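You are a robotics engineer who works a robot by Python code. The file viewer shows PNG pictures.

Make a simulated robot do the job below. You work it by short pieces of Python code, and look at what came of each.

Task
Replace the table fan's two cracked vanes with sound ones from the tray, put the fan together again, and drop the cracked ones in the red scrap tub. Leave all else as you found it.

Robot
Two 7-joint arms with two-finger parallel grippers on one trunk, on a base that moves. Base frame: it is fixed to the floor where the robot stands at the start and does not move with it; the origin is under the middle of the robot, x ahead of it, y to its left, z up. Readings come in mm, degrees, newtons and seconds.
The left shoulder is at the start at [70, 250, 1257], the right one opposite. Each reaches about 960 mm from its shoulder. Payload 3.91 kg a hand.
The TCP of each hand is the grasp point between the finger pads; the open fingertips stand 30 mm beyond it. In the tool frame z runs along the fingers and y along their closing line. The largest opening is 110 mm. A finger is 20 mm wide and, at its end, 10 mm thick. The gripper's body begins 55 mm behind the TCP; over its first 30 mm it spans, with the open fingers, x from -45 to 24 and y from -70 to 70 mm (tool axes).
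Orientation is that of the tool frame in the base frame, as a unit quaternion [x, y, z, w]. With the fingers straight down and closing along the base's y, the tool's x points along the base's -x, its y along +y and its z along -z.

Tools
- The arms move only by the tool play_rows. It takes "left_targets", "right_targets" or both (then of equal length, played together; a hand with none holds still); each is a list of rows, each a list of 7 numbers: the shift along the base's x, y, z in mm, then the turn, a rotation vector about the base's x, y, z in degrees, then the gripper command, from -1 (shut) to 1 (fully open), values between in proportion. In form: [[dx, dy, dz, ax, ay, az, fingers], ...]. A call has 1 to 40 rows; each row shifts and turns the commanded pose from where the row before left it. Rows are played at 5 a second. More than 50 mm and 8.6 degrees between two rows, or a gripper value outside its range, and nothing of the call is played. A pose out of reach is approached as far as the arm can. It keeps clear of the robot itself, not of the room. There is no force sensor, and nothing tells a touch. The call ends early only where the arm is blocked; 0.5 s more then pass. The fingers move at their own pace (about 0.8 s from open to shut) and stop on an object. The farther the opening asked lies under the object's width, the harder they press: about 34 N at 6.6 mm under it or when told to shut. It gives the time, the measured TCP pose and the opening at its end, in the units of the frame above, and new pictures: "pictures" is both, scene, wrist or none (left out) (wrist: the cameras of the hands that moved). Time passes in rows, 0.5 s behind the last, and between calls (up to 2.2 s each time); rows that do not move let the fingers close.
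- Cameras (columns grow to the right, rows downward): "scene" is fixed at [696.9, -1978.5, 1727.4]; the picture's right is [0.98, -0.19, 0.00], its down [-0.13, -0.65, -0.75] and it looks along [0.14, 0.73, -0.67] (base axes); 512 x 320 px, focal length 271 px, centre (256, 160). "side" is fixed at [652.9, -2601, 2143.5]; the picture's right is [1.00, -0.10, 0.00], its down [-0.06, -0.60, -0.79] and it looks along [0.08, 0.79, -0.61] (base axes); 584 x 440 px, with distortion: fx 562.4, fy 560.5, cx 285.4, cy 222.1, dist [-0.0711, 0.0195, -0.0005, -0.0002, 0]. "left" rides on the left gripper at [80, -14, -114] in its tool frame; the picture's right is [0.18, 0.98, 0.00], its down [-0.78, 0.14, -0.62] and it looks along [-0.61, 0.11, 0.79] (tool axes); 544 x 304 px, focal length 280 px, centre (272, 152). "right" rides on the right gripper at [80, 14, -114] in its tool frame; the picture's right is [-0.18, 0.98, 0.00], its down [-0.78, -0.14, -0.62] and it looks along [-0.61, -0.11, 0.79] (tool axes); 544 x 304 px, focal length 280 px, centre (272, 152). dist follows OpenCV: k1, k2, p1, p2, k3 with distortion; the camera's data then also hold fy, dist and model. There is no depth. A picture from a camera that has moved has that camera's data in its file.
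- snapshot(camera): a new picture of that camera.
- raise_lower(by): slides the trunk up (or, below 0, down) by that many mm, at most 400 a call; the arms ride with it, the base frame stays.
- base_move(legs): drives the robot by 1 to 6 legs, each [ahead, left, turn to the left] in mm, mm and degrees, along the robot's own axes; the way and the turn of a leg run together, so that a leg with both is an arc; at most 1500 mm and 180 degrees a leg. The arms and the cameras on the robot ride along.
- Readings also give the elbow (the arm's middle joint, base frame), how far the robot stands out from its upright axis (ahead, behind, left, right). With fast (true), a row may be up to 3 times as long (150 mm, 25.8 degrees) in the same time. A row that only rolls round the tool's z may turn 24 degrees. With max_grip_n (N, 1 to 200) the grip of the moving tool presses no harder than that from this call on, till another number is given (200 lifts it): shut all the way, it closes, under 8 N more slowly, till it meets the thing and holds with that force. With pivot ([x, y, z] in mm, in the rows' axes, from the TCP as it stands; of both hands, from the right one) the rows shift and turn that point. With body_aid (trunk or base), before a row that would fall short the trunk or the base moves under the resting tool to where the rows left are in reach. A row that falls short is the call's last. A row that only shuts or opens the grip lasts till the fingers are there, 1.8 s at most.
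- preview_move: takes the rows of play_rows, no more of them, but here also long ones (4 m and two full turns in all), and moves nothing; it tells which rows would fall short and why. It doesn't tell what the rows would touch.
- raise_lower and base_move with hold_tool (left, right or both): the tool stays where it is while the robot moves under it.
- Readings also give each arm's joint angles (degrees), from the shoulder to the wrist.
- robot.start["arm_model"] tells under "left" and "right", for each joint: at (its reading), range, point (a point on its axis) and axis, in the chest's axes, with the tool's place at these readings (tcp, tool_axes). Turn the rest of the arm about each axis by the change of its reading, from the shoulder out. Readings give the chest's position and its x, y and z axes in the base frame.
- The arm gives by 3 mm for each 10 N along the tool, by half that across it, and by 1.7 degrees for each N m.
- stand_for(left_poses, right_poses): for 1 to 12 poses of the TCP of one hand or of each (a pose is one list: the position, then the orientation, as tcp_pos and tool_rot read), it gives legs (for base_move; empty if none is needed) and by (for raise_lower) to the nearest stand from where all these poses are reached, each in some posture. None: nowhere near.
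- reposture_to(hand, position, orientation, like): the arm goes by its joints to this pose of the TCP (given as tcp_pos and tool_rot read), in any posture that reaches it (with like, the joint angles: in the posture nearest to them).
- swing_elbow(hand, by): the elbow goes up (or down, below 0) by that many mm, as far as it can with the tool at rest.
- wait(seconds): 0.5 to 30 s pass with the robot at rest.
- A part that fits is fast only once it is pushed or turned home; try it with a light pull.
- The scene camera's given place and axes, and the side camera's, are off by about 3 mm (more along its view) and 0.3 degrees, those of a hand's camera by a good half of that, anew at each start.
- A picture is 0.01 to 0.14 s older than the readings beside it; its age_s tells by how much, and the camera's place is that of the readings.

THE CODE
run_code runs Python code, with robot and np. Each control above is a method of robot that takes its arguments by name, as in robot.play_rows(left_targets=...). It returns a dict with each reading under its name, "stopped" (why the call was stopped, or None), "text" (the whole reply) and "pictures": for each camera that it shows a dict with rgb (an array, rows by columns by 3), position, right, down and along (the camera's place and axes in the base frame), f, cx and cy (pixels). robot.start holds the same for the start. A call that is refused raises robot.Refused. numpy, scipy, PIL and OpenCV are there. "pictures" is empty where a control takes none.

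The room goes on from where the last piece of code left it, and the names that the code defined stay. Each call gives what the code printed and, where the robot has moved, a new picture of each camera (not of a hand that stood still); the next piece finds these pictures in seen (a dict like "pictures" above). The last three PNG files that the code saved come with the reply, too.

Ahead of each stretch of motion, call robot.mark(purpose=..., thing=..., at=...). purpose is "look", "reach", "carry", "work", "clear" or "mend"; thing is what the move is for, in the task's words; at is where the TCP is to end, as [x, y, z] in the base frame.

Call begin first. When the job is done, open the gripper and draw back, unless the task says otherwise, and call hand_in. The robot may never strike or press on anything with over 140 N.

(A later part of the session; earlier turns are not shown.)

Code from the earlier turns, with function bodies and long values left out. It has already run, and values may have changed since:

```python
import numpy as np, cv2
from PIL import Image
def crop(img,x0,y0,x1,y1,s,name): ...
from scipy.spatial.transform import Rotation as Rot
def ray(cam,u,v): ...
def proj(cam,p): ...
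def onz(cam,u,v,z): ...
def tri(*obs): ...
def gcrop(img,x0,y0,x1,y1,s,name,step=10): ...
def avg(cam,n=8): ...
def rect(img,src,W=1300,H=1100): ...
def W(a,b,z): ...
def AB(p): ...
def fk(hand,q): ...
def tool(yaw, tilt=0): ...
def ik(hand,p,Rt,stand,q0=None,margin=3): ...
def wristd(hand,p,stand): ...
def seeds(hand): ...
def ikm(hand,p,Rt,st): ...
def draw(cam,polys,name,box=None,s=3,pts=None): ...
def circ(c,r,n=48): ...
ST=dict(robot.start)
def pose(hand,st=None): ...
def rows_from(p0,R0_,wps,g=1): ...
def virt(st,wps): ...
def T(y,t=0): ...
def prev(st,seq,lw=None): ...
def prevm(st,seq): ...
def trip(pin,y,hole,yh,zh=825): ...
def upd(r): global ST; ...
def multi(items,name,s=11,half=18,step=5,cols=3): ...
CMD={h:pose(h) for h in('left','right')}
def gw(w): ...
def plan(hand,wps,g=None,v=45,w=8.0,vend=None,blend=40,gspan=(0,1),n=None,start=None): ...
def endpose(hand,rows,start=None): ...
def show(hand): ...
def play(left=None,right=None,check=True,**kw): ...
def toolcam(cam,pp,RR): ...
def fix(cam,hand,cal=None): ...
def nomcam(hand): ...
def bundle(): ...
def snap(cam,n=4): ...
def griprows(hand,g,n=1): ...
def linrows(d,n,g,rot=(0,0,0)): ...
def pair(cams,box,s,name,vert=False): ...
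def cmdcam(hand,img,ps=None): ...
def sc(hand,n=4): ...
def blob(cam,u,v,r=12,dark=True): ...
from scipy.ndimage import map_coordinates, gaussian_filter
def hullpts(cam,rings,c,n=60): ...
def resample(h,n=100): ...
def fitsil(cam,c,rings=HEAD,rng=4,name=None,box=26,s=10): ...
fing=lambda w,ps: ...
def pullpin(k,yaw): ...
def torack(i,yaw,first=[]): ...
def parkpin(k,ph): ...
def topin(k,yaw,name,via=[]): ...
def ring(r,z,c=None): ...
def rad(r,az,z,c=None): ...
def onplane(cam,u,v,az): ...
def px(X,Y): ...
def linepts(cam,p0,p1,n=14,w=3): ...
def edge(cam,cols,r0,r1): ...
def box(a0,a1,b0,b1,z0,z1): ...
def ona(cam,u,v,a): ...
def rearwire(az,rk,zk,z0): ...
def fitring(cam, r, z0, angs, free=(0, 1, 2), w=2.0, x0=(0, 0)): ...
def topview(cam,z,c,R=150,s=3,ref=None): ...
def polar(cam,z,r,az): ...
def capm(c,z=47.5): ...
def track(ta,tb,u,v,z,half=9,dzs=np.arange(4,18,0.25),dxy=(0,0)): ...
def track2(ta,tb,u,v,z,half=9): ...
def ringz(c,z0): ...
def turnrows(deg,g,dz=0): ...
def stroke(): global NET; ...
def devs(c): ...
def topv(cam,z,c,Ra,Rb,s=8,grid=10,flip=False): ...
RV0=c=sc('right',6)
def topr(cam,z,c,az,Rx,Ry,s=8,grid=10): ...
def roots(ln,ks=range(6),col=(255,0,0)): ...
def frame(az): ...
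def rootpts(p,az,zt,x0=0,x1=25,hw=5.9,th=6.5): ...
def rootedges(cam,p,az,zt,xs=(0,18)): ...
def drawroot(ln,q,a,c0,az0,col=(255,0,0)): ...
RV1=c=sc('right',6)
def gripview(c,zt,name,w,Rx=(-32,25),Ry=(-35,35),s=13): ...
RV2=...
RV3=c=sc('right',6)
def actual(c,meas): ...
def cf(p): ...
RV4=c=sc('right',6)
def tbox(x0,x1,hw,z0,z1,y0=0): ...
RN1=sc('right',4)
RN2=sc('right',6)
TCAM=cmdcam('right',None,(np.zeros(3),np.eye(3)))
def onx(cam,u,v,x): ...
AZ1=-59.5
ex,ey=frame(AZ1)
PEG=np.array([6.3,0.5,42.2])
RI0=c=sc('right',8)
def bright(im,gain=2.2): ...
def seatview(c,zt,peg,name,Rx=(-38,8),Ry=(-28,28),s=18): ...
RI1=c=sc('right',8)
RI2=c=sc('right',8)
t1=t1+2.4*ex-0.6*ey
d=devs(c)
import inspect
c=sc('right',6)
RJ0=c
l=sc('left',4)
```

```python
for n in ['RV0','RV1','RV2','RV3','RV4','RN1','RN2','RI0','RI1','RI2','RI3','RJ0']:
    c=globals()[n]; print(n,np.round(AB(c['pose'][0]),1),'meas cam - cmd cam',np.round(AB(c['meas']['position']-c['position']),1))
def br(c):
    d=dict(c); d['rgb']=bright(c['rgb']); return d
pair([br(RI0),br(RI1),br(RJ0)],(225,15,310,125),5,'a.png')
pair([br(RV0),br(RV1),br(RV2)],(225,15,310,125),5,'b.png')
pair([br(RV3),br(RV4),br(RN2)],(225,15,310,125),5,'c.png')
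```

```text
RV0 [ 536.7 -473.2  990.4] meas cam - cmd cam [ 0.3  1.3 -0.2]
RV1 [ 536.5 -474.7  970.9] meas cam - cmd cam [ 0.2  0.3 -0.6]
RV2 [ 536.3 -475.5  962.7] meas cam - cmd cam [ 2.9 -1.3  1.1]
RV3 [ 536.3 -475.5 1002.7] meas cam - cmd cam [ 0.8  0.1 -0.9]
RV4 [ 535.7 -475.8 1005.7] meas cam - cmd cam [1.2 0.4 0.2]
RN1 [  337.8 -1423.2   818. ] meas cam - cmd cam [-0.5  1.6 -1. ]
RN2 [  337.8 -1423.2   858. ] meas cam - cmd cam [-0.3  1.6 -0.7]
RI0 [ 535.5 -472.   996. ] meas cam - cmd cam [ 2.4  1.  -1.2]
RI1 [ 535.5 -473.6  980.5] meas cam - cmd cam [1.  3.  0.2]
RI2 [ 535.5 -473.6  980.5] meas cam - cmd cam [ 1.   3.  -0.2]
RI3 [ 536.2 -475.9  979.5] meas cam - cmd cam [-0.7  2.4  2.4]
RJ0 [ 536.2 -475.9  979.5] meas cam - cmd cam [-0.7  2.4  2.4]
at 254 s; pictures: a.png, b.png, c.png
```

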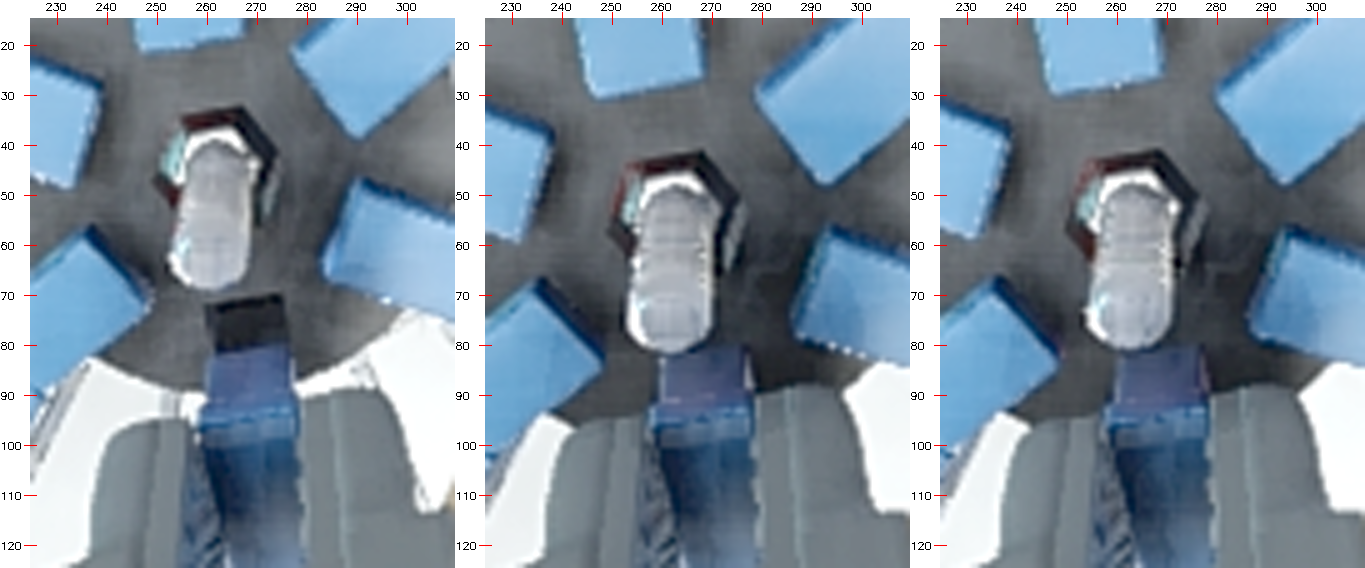

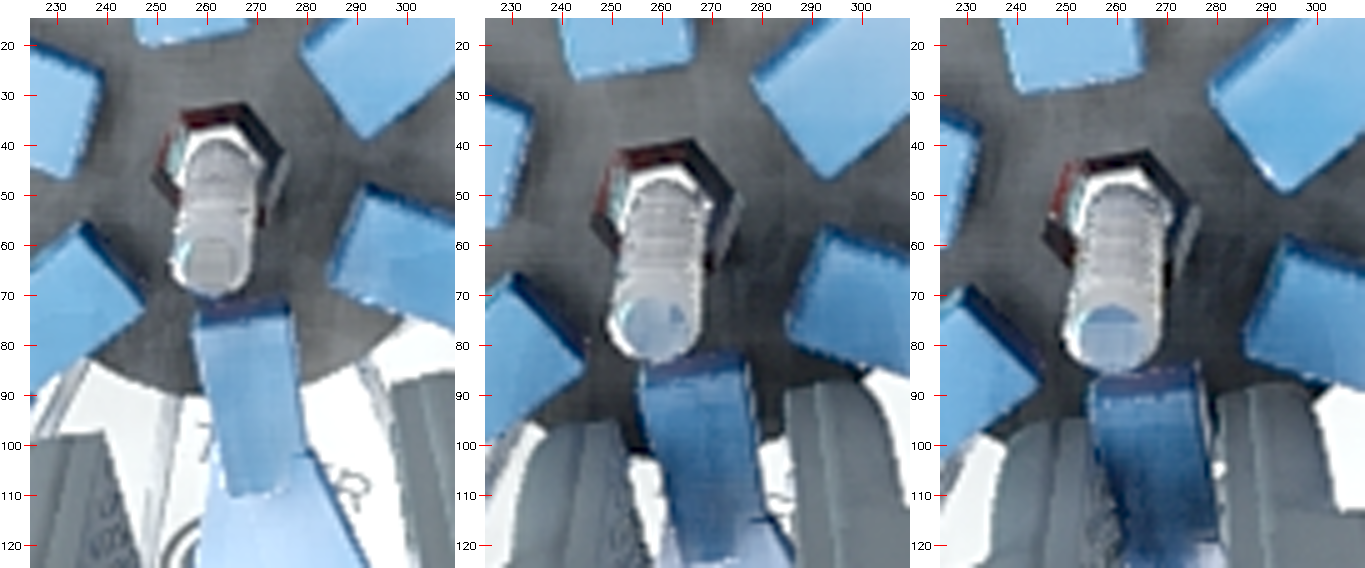

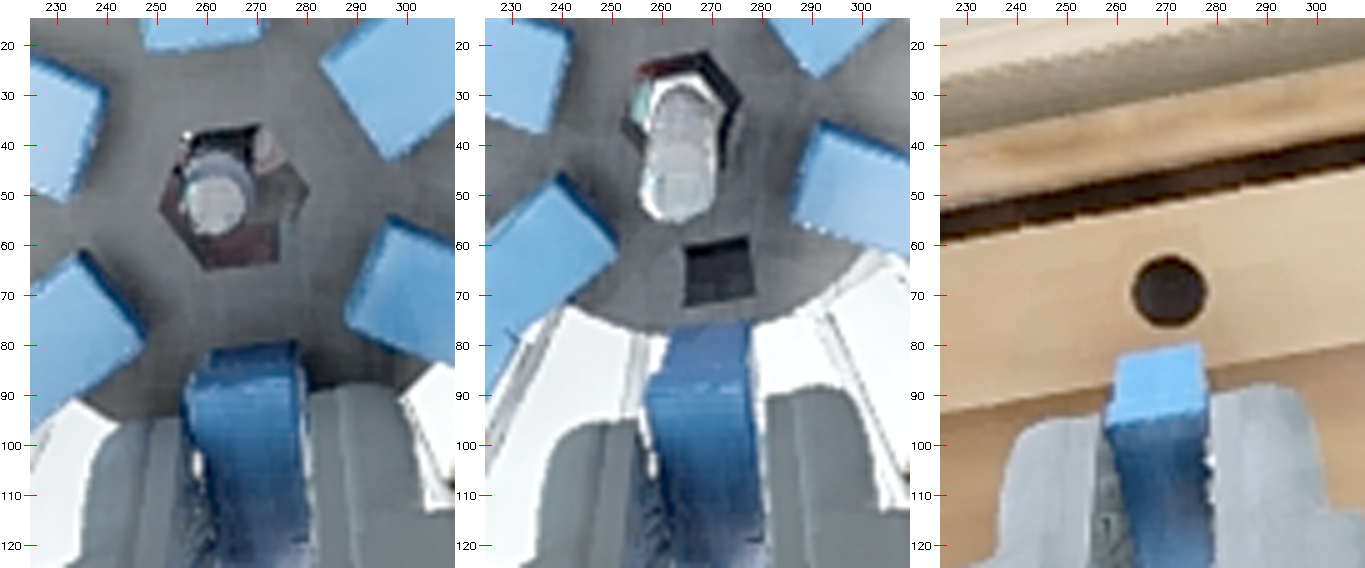

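```python
pair([br(RN1),RN2,br(RJ0)],(250,70,290,110),11,'a.png')
def ont(u,v,z=None,x=None):
    o,d=ray(TCAM,u,v)
    return o+d*((z-o[2])/d[2] if z is not None else (x-o[0])/d[0])
for nm,c in(('RN2',RN2),('RJ0',RJ0),('RV4',RV4),('RI0',RI0)):
    g=c['rgb'].astype(float)
    print(nm); 
    for ch in (0,2): print(np.round(g[68:104,266:271,ch].mean(1)).astype(int).tolist())
for z in (42,44,45.5,47): print(z,ont(260.3,82.3,z),ont(276.5,79.3,z))
for z in (29,30,31): print(z,ont(258,93.5,z),ont(278,90.5,z))
print({k:v for k,v in robot.start['arm_model']['right'].items() if k!='x'})
```

```text
RN2
[13, 13, 13, 14, 16, 16, 15, 20, 54, 102, 102, 98, 88, 87, 77, 63, 60, 60, 61, 60, 60, 59, 63, 62, 62, 66, 53, 29, 25, 26, 24, 20, 15, 14, 11, 11]
[10, 10, 10, 11, 11, 11, 6, 5, 26, 63, 58, 61, 77, 123, 158, 166, 169, 169, 169, 168, 167, 166, 169, 168, 169, 169, 144, 103, 85, 79, 75, 69, 62, 59, 55, 54]
RJ0
[96, 92, 88, 87, 88, 83, 81, 77, 66, 55, 49, 40, 16, 9, 17, 17, 19, 18, 20, 22, 23, 24, 27, 28, 25, 26, 24, 20, 27, 25, 22, 20, 12, 7, 10, 9]
[107, 105, 104, 104, 107, 103, 101, 96, 86, 73, 65, 55, 32, 28, 39, 41, 44, 43, 47, 50, 52, 54, 58, 61, 61, 69, 71, 67, 70, 65, 59, 55, 45, 39, 42, 41]
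RV4
[12, 13, 11, 11, 30, 51, 49, 44, 30, 26, 28, 28, 29, 29, 30, 30, 31, 29, 28, 25, 33, 32, 28, 30, 25, 26, 20, 17, 16, 15, 15, 12, 12, 11, 10, 9]
[18, 19, 17, 18, 38, 60, 61, 64, 64, 71, 78, 80, 84, 87, 90, 92, 94, 92, 93, 95, 108, 109, 103, 104, 99, 101, 94, 90, 87, 82, 79, 73, 69, 64, 60, 56]
RI0
[31, 35, 33, 5, 2, 8, 8, 7, 7, 6, 6, 5, 4, 14, 26, 24, 27, 25, 26, 27, 26, 25, 30, 29, 24, 26, 29, 18, 29, 27, 23, 22, 12, 7, 8, 7]
[40, 42, 38, 9, 5, 11, 11, 10, 10, 9, 9, 10, 16, 37, 59, 61, 66, 64, 66, 68, 69, 71, 77, 79, 78, 85, 92, 76, 80, 74, 68, 65, 54, 47, 47, 44]
42 [11.2 -4.4 42. ] [11.3  5.4 42. ]
44 [10.3 -4.6 44. ] [10.5  5.3 44. ]
45.5 [ 9.7 -4.8 45.5] [ 9.8  5.2 45.5]
47 [ 9. -5. 47.] [ 9.2  5.1 47. ]
29 [10.5 -5.4 29. ] [10.4  5.9 29. ]
30 [10.1 -5.5 30. ] [ 9.9  5.8 30. ]
31 [ 9.6 -5.7 31. ] [ 9.4  5.8 31. ]
{'at': [-55.75, 82.5, 84.44, 125.29, 103.6, -115.43, 31.07], 'range': [[-66.0, 170.0], [-23.0, 147.0], [-147.0, 147.0], [2.0, 144.0], [-164.0, 164.0], [-115.0, 115.0], [-172.0, 172.0]], 'point': [[66.0, -171.5, 0.9], [66.0, -247.1, 1.1], [53.1, -366.1, -7.5], [40.3, -646.4, -17.9], [139.9, -608.6, 37.5], [333.9, -491.0, 146.2], [334.2, -491.2, 91.2]], 'axis': [[0.0, -1.0, 0.0023], [-0.5654, 0.0019, 0.8248], [-0.1077, -0.9916, -0.0716], [-0.4835, -0.0106, 0.8753], [0.7712, 0.4677, 0.4318], [0.5161, -0.8565, 0.006], [0.0054, -0.0038, -1.0]], 'slides': [False, False, False, False, False, False, False], 'tcp': [335.0, -491.7, -43.8], 'tool_axes': [[-1.0, 0.0, -0.0054], [0.0, 1.0, -0.0038], [0.0054, -0.0038, -1.0]]}
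at 254 s; pictures: a.png
```

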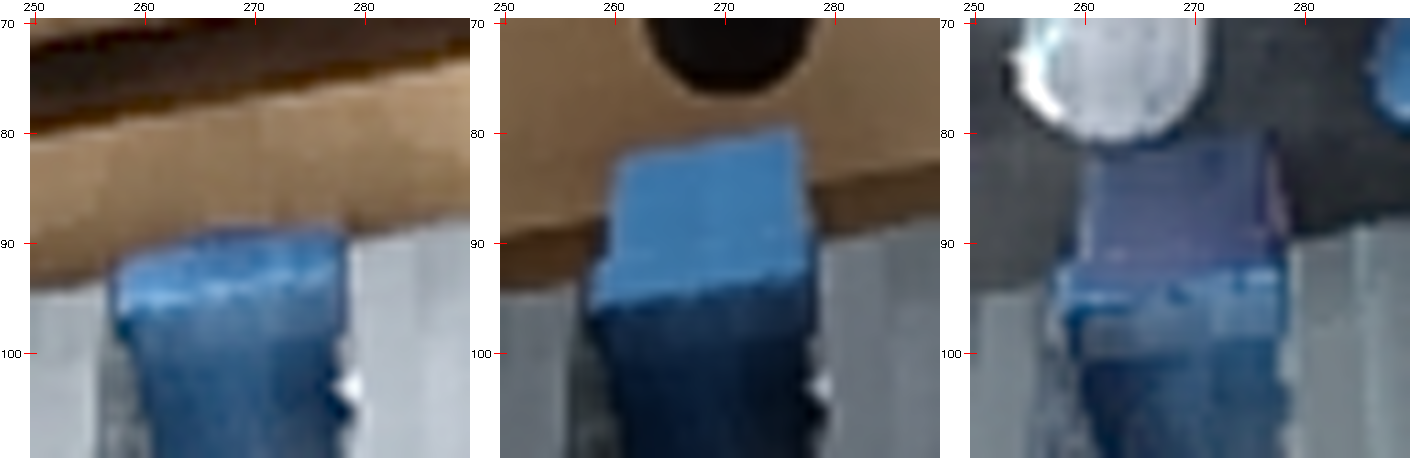

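```python
def shift(c1,c2,box):
    x0,y0,x1,y1=box
    a=cv2.cvtColor(c1['rgb'],cv2.COLOR_RGB2GRAY).astype(np.float32); b=cv2.cvtColor(c2['rgb'],cv2.COLOR_RGB2GRAY).astype(np.float32)
    M=np.array([[1,0,x0],[0,1,y0]],np.float32)
    try:
        cc,M=cv2.findTransformECC(a[y0:y1,x0:x1].copy(),b,M,cv2.MOTION_TRANSLATION,(3,100,1e-6),None,3)
    except cv2.error: return None
    return np.round([M[0,2]-x0,M[1,2]-y0,cc],2).tolist()
B={'hex':(245,38,282,68),'rootL':(215,62,250,88),'rootR':(283,52,315,80),'bladeR':(370,65,430,125),'bladeL':(140,100,180,160),'ear':(55,105,125,165),'modem':(460,30,540,130),'cable':(150,120,165,140),'SPEED':(172,72,205,90),'ringR':(440,10,490,60),'peg':(255,78,282,100)}
np.set_printoptions(precision=2,suppress=True)
for k,b in B.items(): print(k,shift(RI1,RI2,b),shift(RI2,RJ0,b))
for n in ['RI0','RI1','RI2','RJ0']:
    c=globals()[n]; m=c['meas']
    A=np.stack([c['right'],c['down'],c['along']],1); Bm=np.stack([m['right'],m['down'],m['along']],1)
    print(n,np.degrees(Rot.from_matrix(Bm@A.T).as_rotvec()))
```

```text
hex [0.1, 0.26, 0.97] [0.86, -0.68, 0.95]
rootL [-0.0, 0.59, 0.99] [0.6, -0.92, 0.99]
rootR [-0.0, 0.29, 1.0] [0.45, -0.3, 1.0]
bladeR [0.22, 0.13, 1.0] [0.63, 0.2, 0.98]
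bladeL [-0.17, 0.19, 0.98] [0.16, -0.08, 0.96]
ear [-0.32, 0.28, 0.99] [0.13, -0.23, 0.98]
modem [0.37, 0.08, 0.99] [0.36, 0.14, 0.99]
cable [-0.89, -0.34, 0.88] [1.77, 2.77, 0.96]
SPEED [-0.08, -0.01, 0.99] [0.08, 0.53, 0.94]
ringR [0.39, -0.0, 1.0] [0.41, 0.0, 0.99]
peg [0.25, 0.43, 0.98] [0.86, -1.39, 0.94]
RI0 [ 0.07  0.19 -0.11]
RI1 [ 0.29  0.23 -0.  ]
RI2 [ 0.27  0.2  -0.  ]
RJ0 [0.62 0.36 0.03]
at 254 s; pictures: none, as the robot has not moved
```

```python
def gray(c): return cv2.cvtColor(bright(c['rgb']),cv2.COLOR_RGB2GRAY).astype(np.float32)
a=gray(RI0); b=gray(RJ0)
mask=np.zeros(a.shape,np.uint8); cv2.ellipse(mask,(262,48),(62,46),0,0,360,255,-1)
cv2.rectangle(mask,(253,46),(272,120),0,-1); cv2.rectangle(mask,(236,78),(305,130),0,-1)
def homo(c1,c2,z):
    P=np.array([rad(25,az,z) for az in (0,90,180,270)])
    return cv2.getPerspectiveTransform(proj(c1,P).astype(np.float32),proj(c2,P).astype(np.float32))
H0=homo(RJ0,RI0,937)
def ecc(tmpl,img,mask,H0):
    from scipy.optimize import least_squares
    ys,xs=np.nonzero(mask); t=gaussian_filter(tmpl,0.8)[ys,xs]; im=gaussian_filter(img,0.8)
    def Hm(x):
        s=1+x[2]; cth,sth=np.cos(x[3])*s,np.sin(x[3])*s
        A=np.array([[cth,-sth,x[0]],[sth,cth,x[1]],[0,0,1]]); C=np.array([[1,0,262],[0,1,50],[0,0,1.]])
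        return H0@C@A@np.linalg.inv(C)
    def res(x):
        q=Hm(x)@np.stack([xs,ys,np.ones_like(xs)]); v=map_coordinates(im,[q[1]/q[2],q[0]/q[2]],order=1)
        return x[4]*v+x[5]-t
    best=None
    for dy in(-3,0,3):
        r=least_squares(res,[0,dy,0,0,1,0],loss='soft_l1',f_scale=8,x_scale=[1,1,.02,.02,.1,10],diff_step=None)
        if best is None or r.cost<best.cost: best=r
    return Hm(best.x),best.x
H,x=ecc(b,a,mask,H0); print(x)
w=cv2.warpPerspective(bright(RI0['rgb']),H,(544,304),flags=cv2.INTER_CUBIC|cv2.WARP_INVERSE_MAP)
pair([dict(rgb=w),br(RJ0)],(240,35,295,105),12,'a.png')
```

```text
[-0.71 -4.42  0.02  0.01  0.99 -0.19]
at 254 s; pictures: a.png
```

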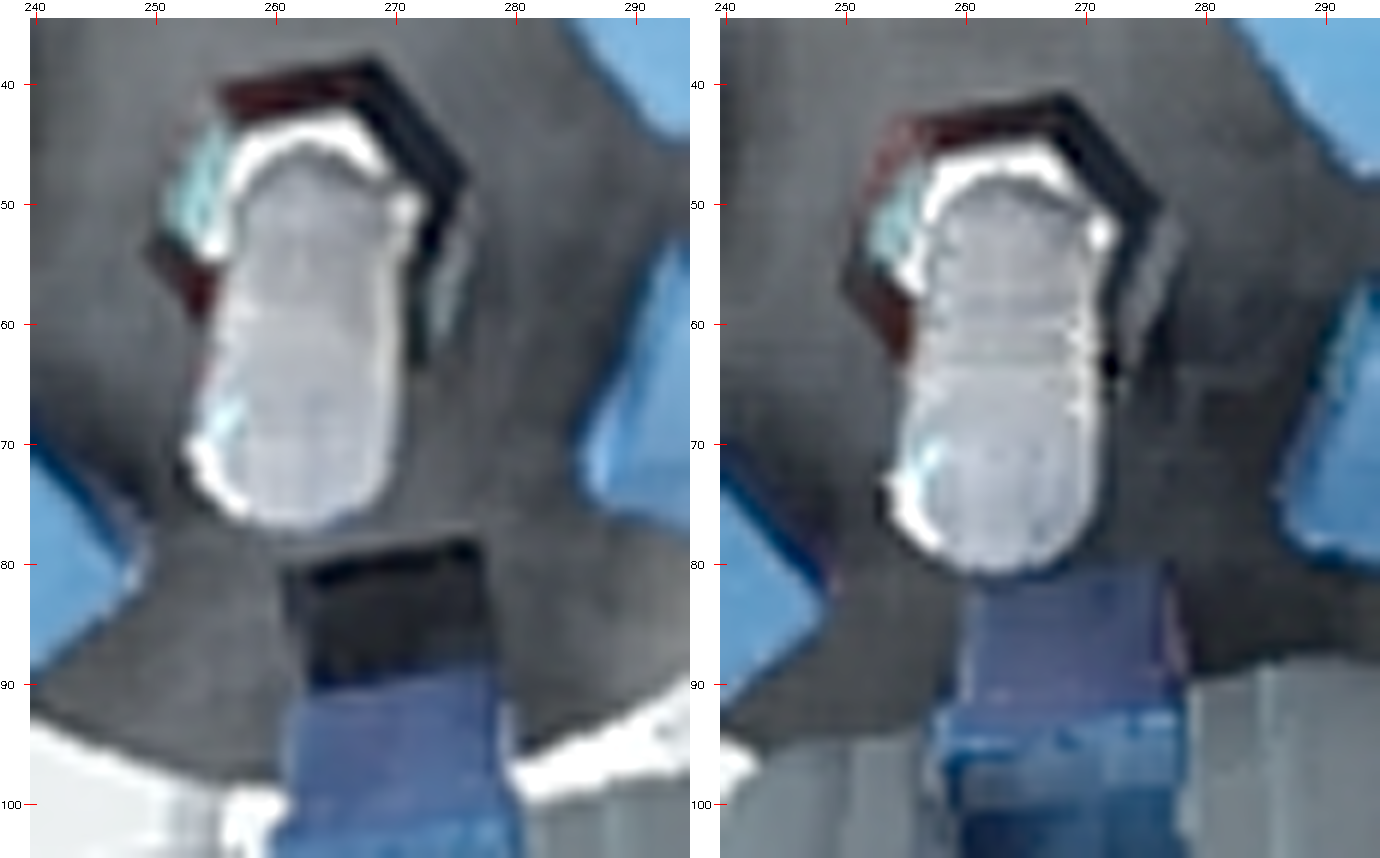

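```python
tg=W(535.7,-474.6,983.5)
robot.mark(purpose='mend',thing='sound vane (peg on the rim of its seat)',at=tg.tolist())
play(right=linrows(tg-CMD['right'][0],2,-1))
c=sc('right',6); RJ1=c
def ecc2(c,ref,cen=(262,50),z=937,cut=((253,46,272,120),(236,78,305,130))):
    from scipy.optimize import least_squares
    H0=homo(c,ref,z); mask=np.zeros((304,544),np.uint8); cv2.ellipse(mask,cen,(62,44),0,0,360,255,-1)
    for q in cut: cv2.rectangle(mask,q[:2],q[2:],0,-1)
    ys,xs=np.nonzero(mask); A0=gray(c); B0=gray(ref)
    def Hm(x):
        s=1+x[2]/100; cth,sth=np.cos(x[3]/100)*s,np.sin(x[3]/100)*s
        A=np.array([[cth,-sth,x[0]],[sth,cth,x[1]],[0,0,1]]); C=np.array([[1,0,cen[0]],[0,1,cen[1]],[0,0,1.]])
        return H0@C@A@np.linalg.inv(C)
    x=np.array([0,0,0,0,1,0.])
    for sg in(4,2,0.8):
        t=gaussian_filter(A0.astype(float),sg)[ys,xs]; im=gaussian_filter(B0.astype(float),sg)
        def res(x):
            q=Hm(x)@np.stack([xs,ys,np.ones_like(xs)]); return x[4]*map_coordinates(im,[q[1]/q[2],q[0]/q[2]],order=1,mode='nearest')+x[5]-t
        x=least_squares(res,x+1e-3,loss='soft_l1',f_scale=8,jac='3-point').x
    return Hm(x),x
for nm,cc in(('a.png',RJ0),('b.png',RJ1)):
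    H,x=ecc2(cc,RI0); print(x)
    w=cv2.warpPerspective(bright(RI0['rgb']),H,(544,304),flags=cv2.INTER_CUBIC|cv2.WARP_INVERSE_MAP)
    pair([dict(rgb=w),br(cc)],(240,35,295,105),11,nm)
```

```text
right ab [ 533.89 -473.47  984.8 ] meas-cmd [-1.81  1.13  1.3 ] rot [0.54, 0.4, -0.02] grip 11.1 q [81.8, 18.4, -79.4, 85.4, 81.4, -96.5, 157.4] t 254.4
[ -1.35  -7.63   2.65   0.79   1.05 -11.1 ]
[ -1.13  -2.77   1.54   1.29   1.05 -12.25]
at 254 s; pictures: scene, right, side, a.png, b.png
```

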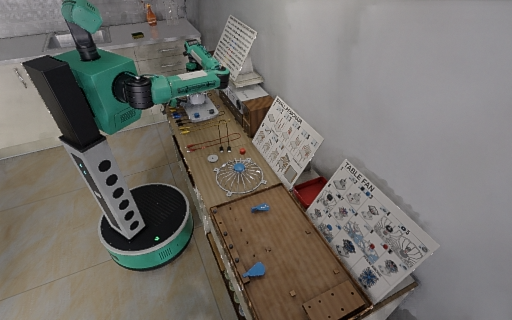

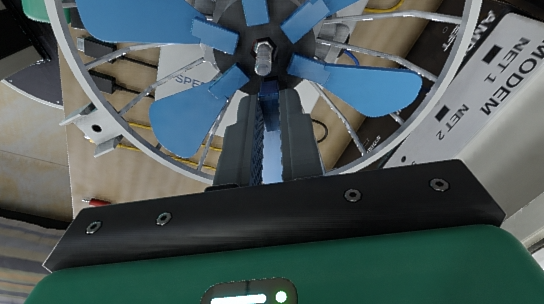

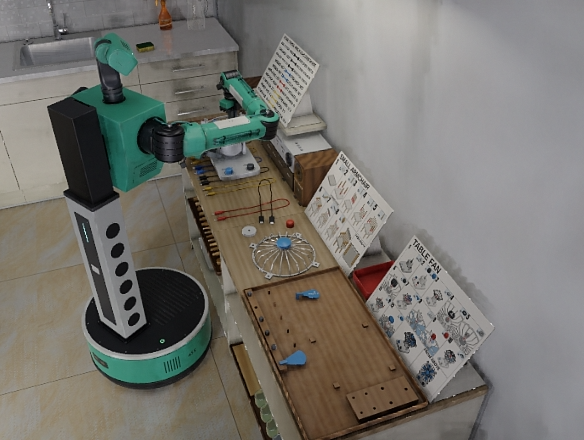

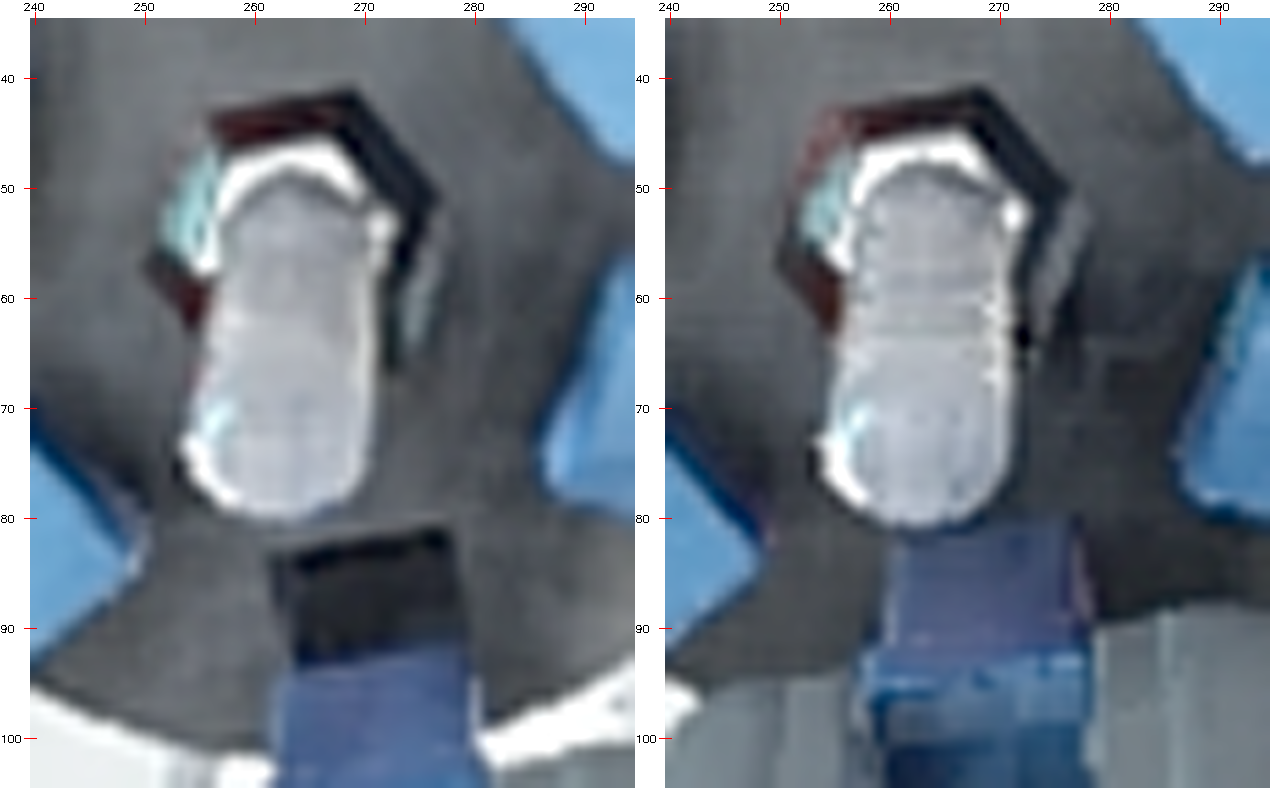

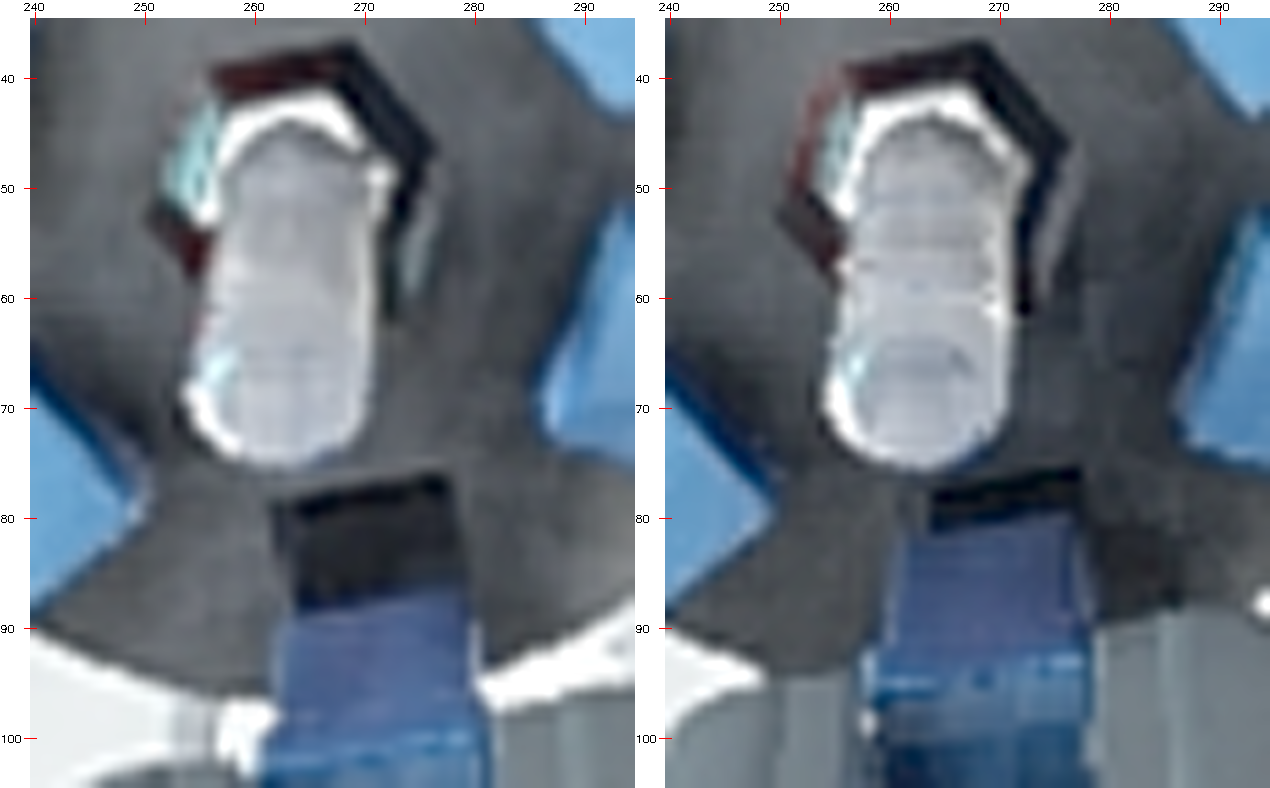

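```python
Rm=CMD['right'][1]
d=Rm@np.array([-1.0,0.5,5.0])
robot.mark(purpose='carry',thing='sound vane into its seat in the hub',at=(CMD['right'][0]+d-[0,0,14]).tolist())
play(right=linrows(d,3,-1))
SEAT0=np.array([[259.8,72.0],[275.2,69.8]])
Hh,_=ecc2(RJ1,RI0); q=np.array([[261.3,77.9,1],[278.0,75.5,1]])@Hh.T; SEAT0=q[:,:2]/q[:,2:]; print(SEAT0)
def seatgap(c,ref,S0,tip,name='a.png',zt=42.5,**kw):
    H,x=ecc2(c,ref,**kw); q=np.c_[S0,[1,1]]@np.linalg.inv(H).T; S=q[:,:2]/q[:,2:]
    zh=pose('right')[0][2]-935.1
    s=np.mean([ont(*p,zh) for p in S],0); t=np.mean([ont(*p,zt) for p in tip],0)
    print('seat px',S.round(1).tolist(),'h',round(zh-zt,1),'move tool by x,y',(s-t)[:2]-[0.3,0],x[:4])
    w=cv2.warpPerspective(bright(ref['rgb']),H,(544,304),flags=cv2.INTER_CUBIC|cv2.WARP_INVERSE_MAP)
    pair([dict(rgb=w),br(c)],(240,35,295,105),10,name)
    return (s-t)[:2]-[0.3,0]
TIP1=np.array([[260.3,82.3],[276.5,79.3]])
RJ2=sc('right',6); e=seatgap(RJ2,RI0,SEAT0,TIP1)
```

```text
right ab [ 534.96 -471.37  982.6 ] meas-cmd [-1.68  3.84  4.1 ] rot [0.54, 0.4, 0.13] grip 11.1 q [81.6, 18.3, -79.4, 85.1, 81.3, -96.3, 157.1] t 255.2
[[259.45  71.39]
 [275.35  69.3 ]]
seat px [[260.5, 81.2], [277.2, 78.7]] h 5.0 move tool by x,y [-1.97 -0.08] [-1.37 -4.89  3.95  2.31]
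at 255 s; pictures: scene, side, a.png
```

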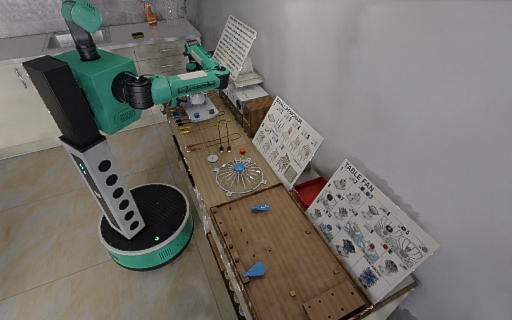

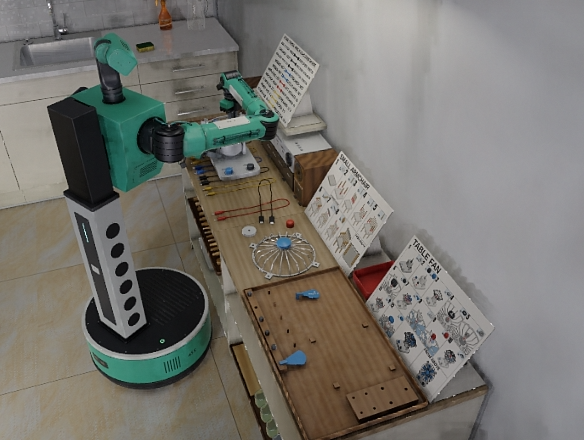

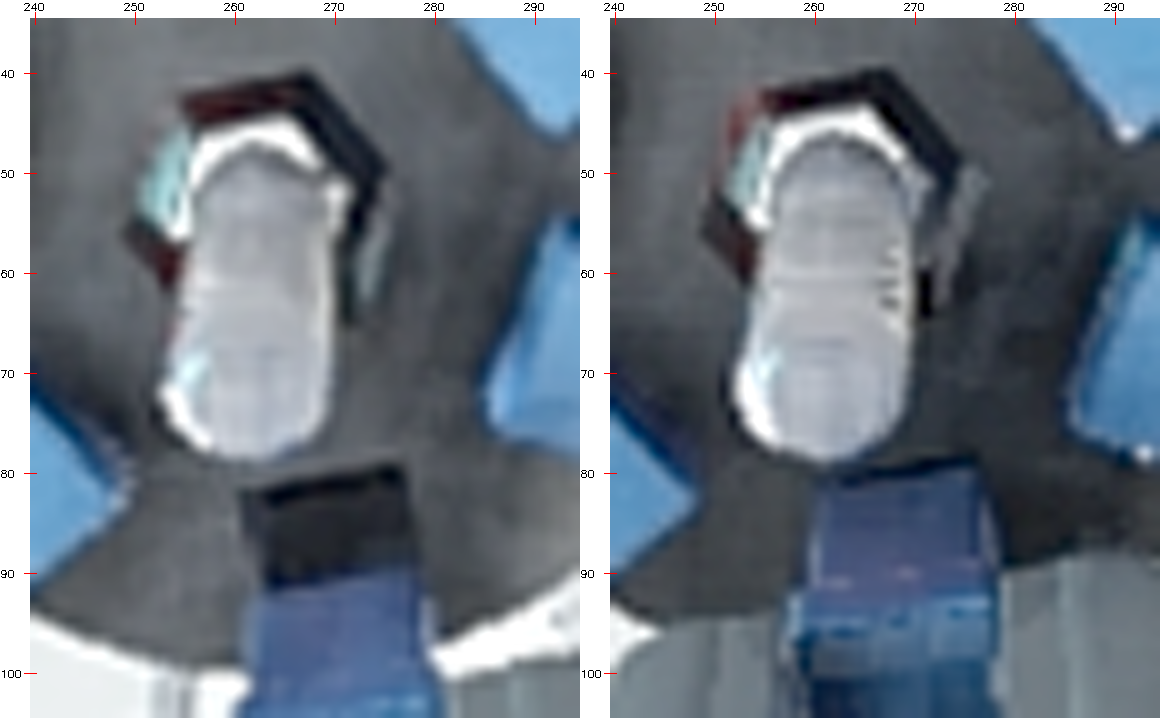

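```python
d=Rm@np.array([-1.3,0.0,4.2])
play(right=linrows(d,1,-1))
RJ3=sc('right',6); e=seatgap(RJ3,RI0,SEAT0,TIP1)
```

```text
right ab [ 535.57 -470.6   976.7 ] meas-cmd [-1.73  5.73  2.4 ] rot [0.62, 0.61, 0.23] grip 11.1 q [81.0, 18.4, -79.5, 85.2, 80.9, -95.8, 156.9] t 255.6
seat px [[260.2, 86.7], [277.4, 84.1]] h -0.9 move tool by x,y [-2.82 -0.23] [-1.69 -9.54  3.4   2.21]
at 256 s; pictures: scene, right, side, a.png
```

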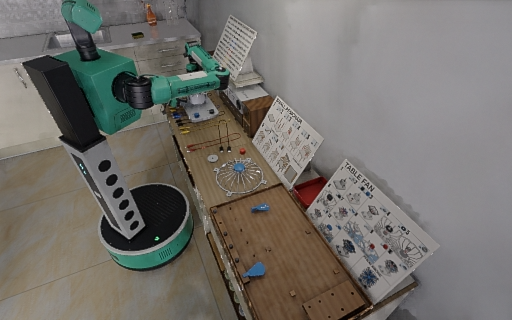

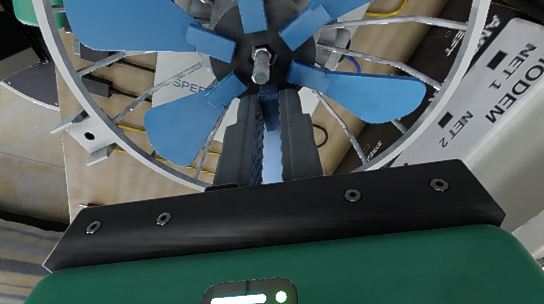

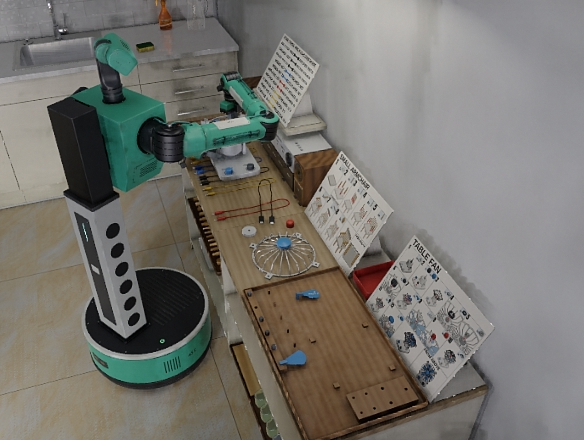

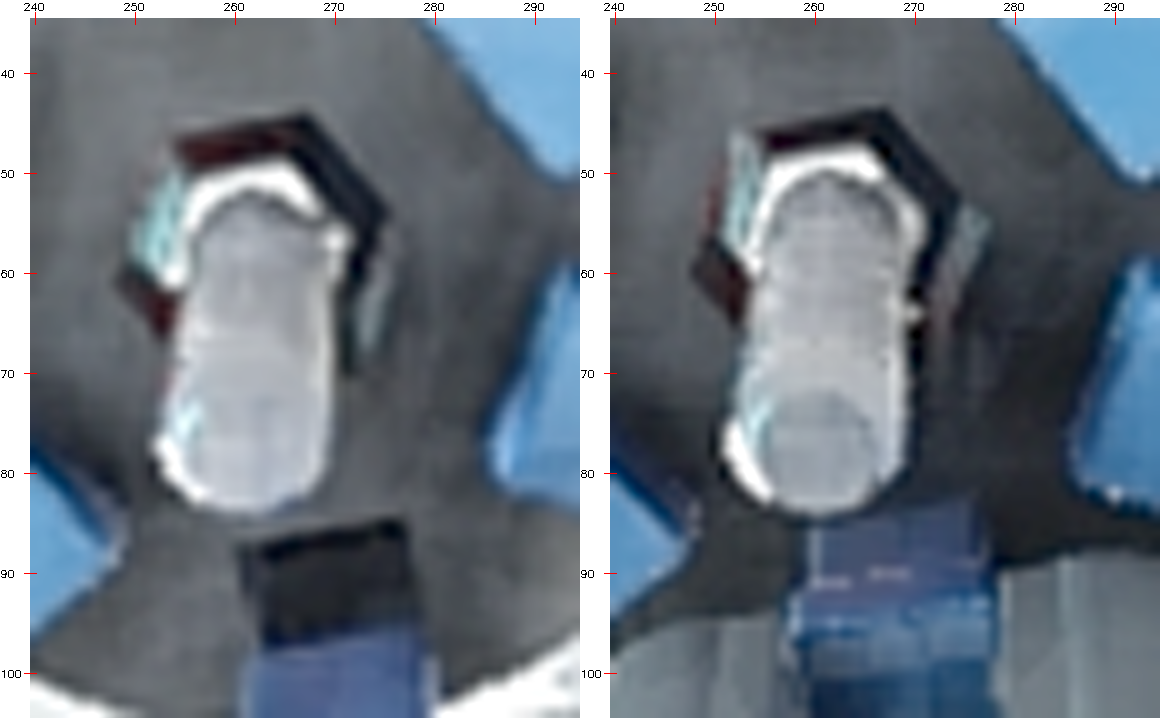

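```python
tg=W(535.9,-472.2,974.3)
robot.mark(purpose='work',thing='sound vane (press it home in the hub)',at=W(535.9,-472.2,966).tolist())
play(right=linrows(tg-CMD['right'][0],1,-1)+linrows([0,0,-9],4,-1))
RJ4=sc('right',6)
pair([br(RJ3),br(RJ4),br(RV2)],(235,35,300,115),7,'a.png')
```

```text
right ab [ 536.18 -470.65  969.9 ] meas-cmd [0.28 1.55 4.6 ] rot [0.39, 0.34, -0.13] grip 11.1 q [80.6, 18.1, -79.8, 84.7, 80.3, -95.7, 156.9] t 256.9
at 257 s; pictures: scene, right, side, a.png
```

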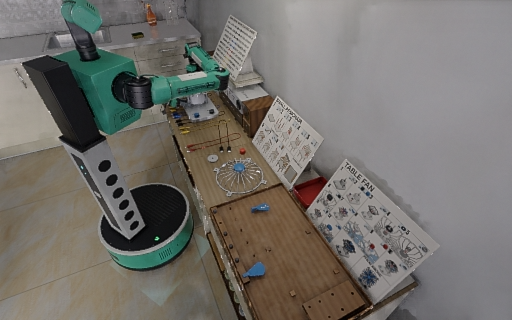

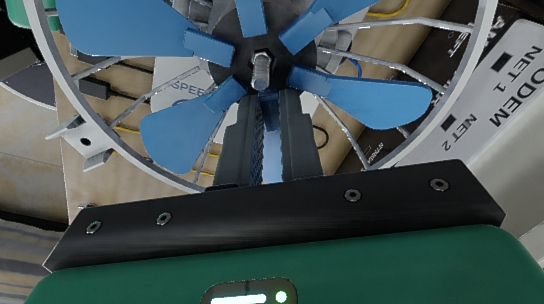

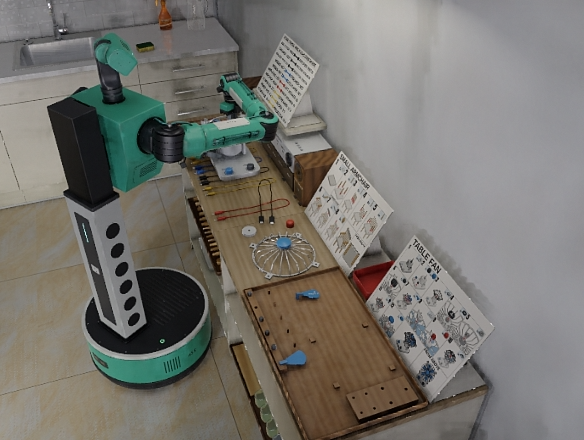

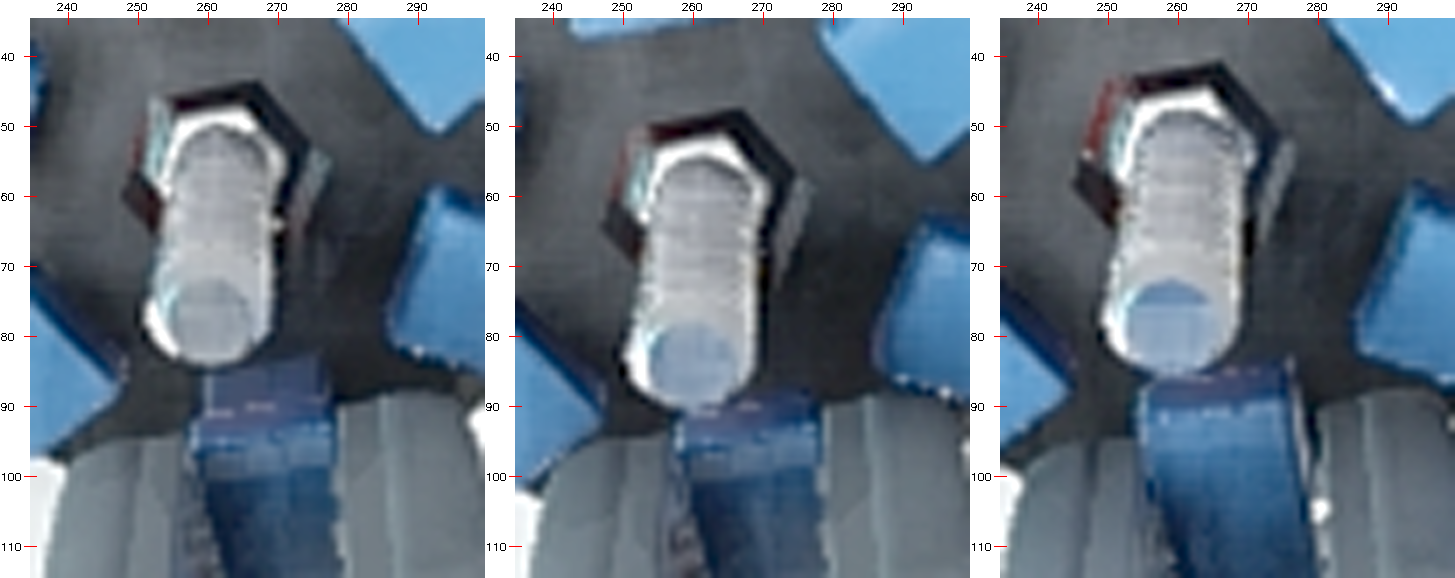

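```python
play(right=linrows([0,0,-4],2,-1))
RJ5=sc('right',6)
pair([br(RJ4),br(RJ5),br(RV2)],(240,40,295,110),8,'a.png')
for k in('hex','rootL','rootR','SPEED','ear'): print(k,shift(RJ4,RJ5,B[k]))
print(shift(RJ4,RJ5,(258,91,280,110)))
```

```text
right ab [ 536.11 -470.53  969.8 ] meas-cmd [0.21 1.67 8.5 ] rot [0.34, 0.23, -0.13] grip 11.1 q [80.5, 17.9, -79.8, 84.5, 80.3, -95.7, 156.8] t 257.5
hex [0.03, 0.14, 0.99]
rootL [0.06, 0.1, 0.99]
rootR [-0.02, 0.06, 1.0]
SPEED [0.14, -0.04, 0.97]
ear [-0.04, 0.1, 1.0]
[0.01, 0.12, 0.99]
at 258 s; pictures: scene, side, a.png
```

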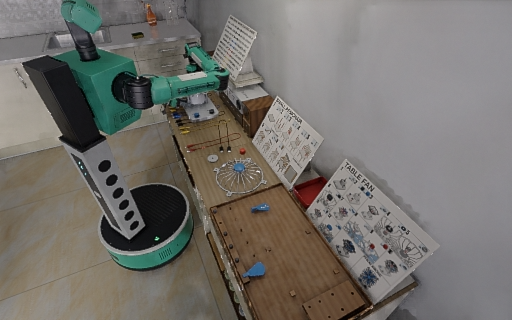

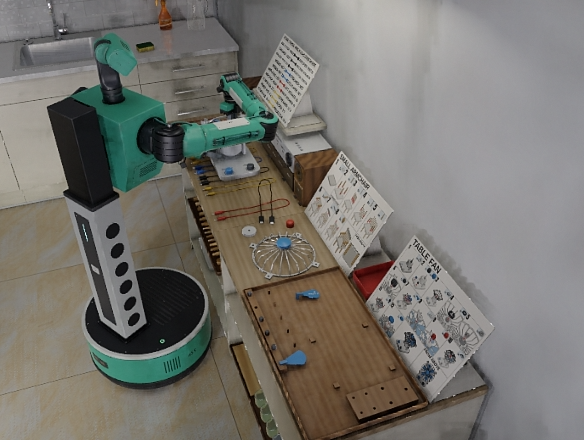

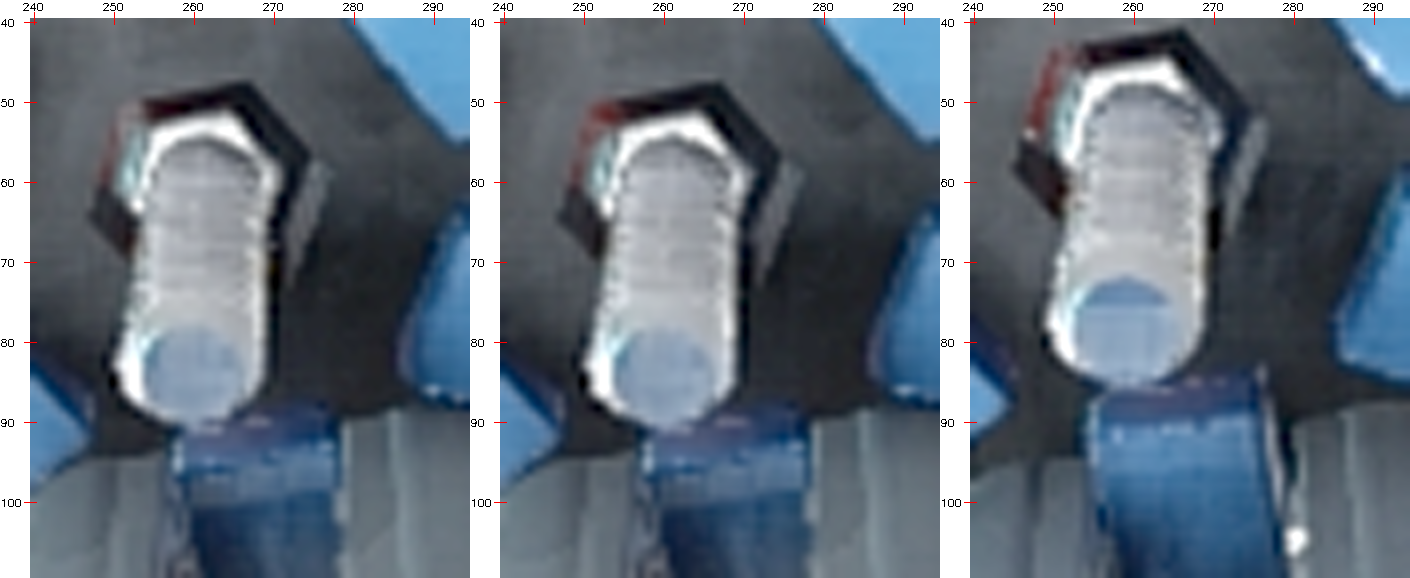

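```python
def relcam(c,p): return cmdcam('right',c['rgb'],(p,c['pose'][1]))
A_=relcam(RJ5,W(536.1,-470.5,969.8)); B_=relcam(RV2,W(535.3,-475.8,965.1))
H,x=ecc2(A_,B_,cen=(262,60),z=940.5,cut=((243,42,281,130),(232,90,300,130))); print(x)
w=cv2.warpPerspective(bright(RV2['rgb']),H,(544,304),flags=cv2.INTER_CUBIC|cv2.WARP_INVERSE_MAP)
pair([dict(rgb=w),br(RJ5)],(225,25,305,110),8,'a.png')
e=cv2.Canny(w,40,90); o=bright(RJ5['rgb']).copy()
big=cv2.resize(o[20:120,215:315],None,fx=9,fy=9,interpolation=cv2.INTER_CUBIC); wb=cv2.resize(w[20:120,215:315],None,fx=9,fy=9,interpolation=cv2.INTER_CUBIC)
e=cv2.Canny(cv2.GaussianBlur(wb,(0,0),4),8,16,L2gradient=True); big[e>0]=(255,255,0); Image.fromarray(big).save('b.png')
```

```text
[-4.72 -0.11  0.68  3.65  0.97 -1.99]
at 258 s; pictures: a.png, b.png
```

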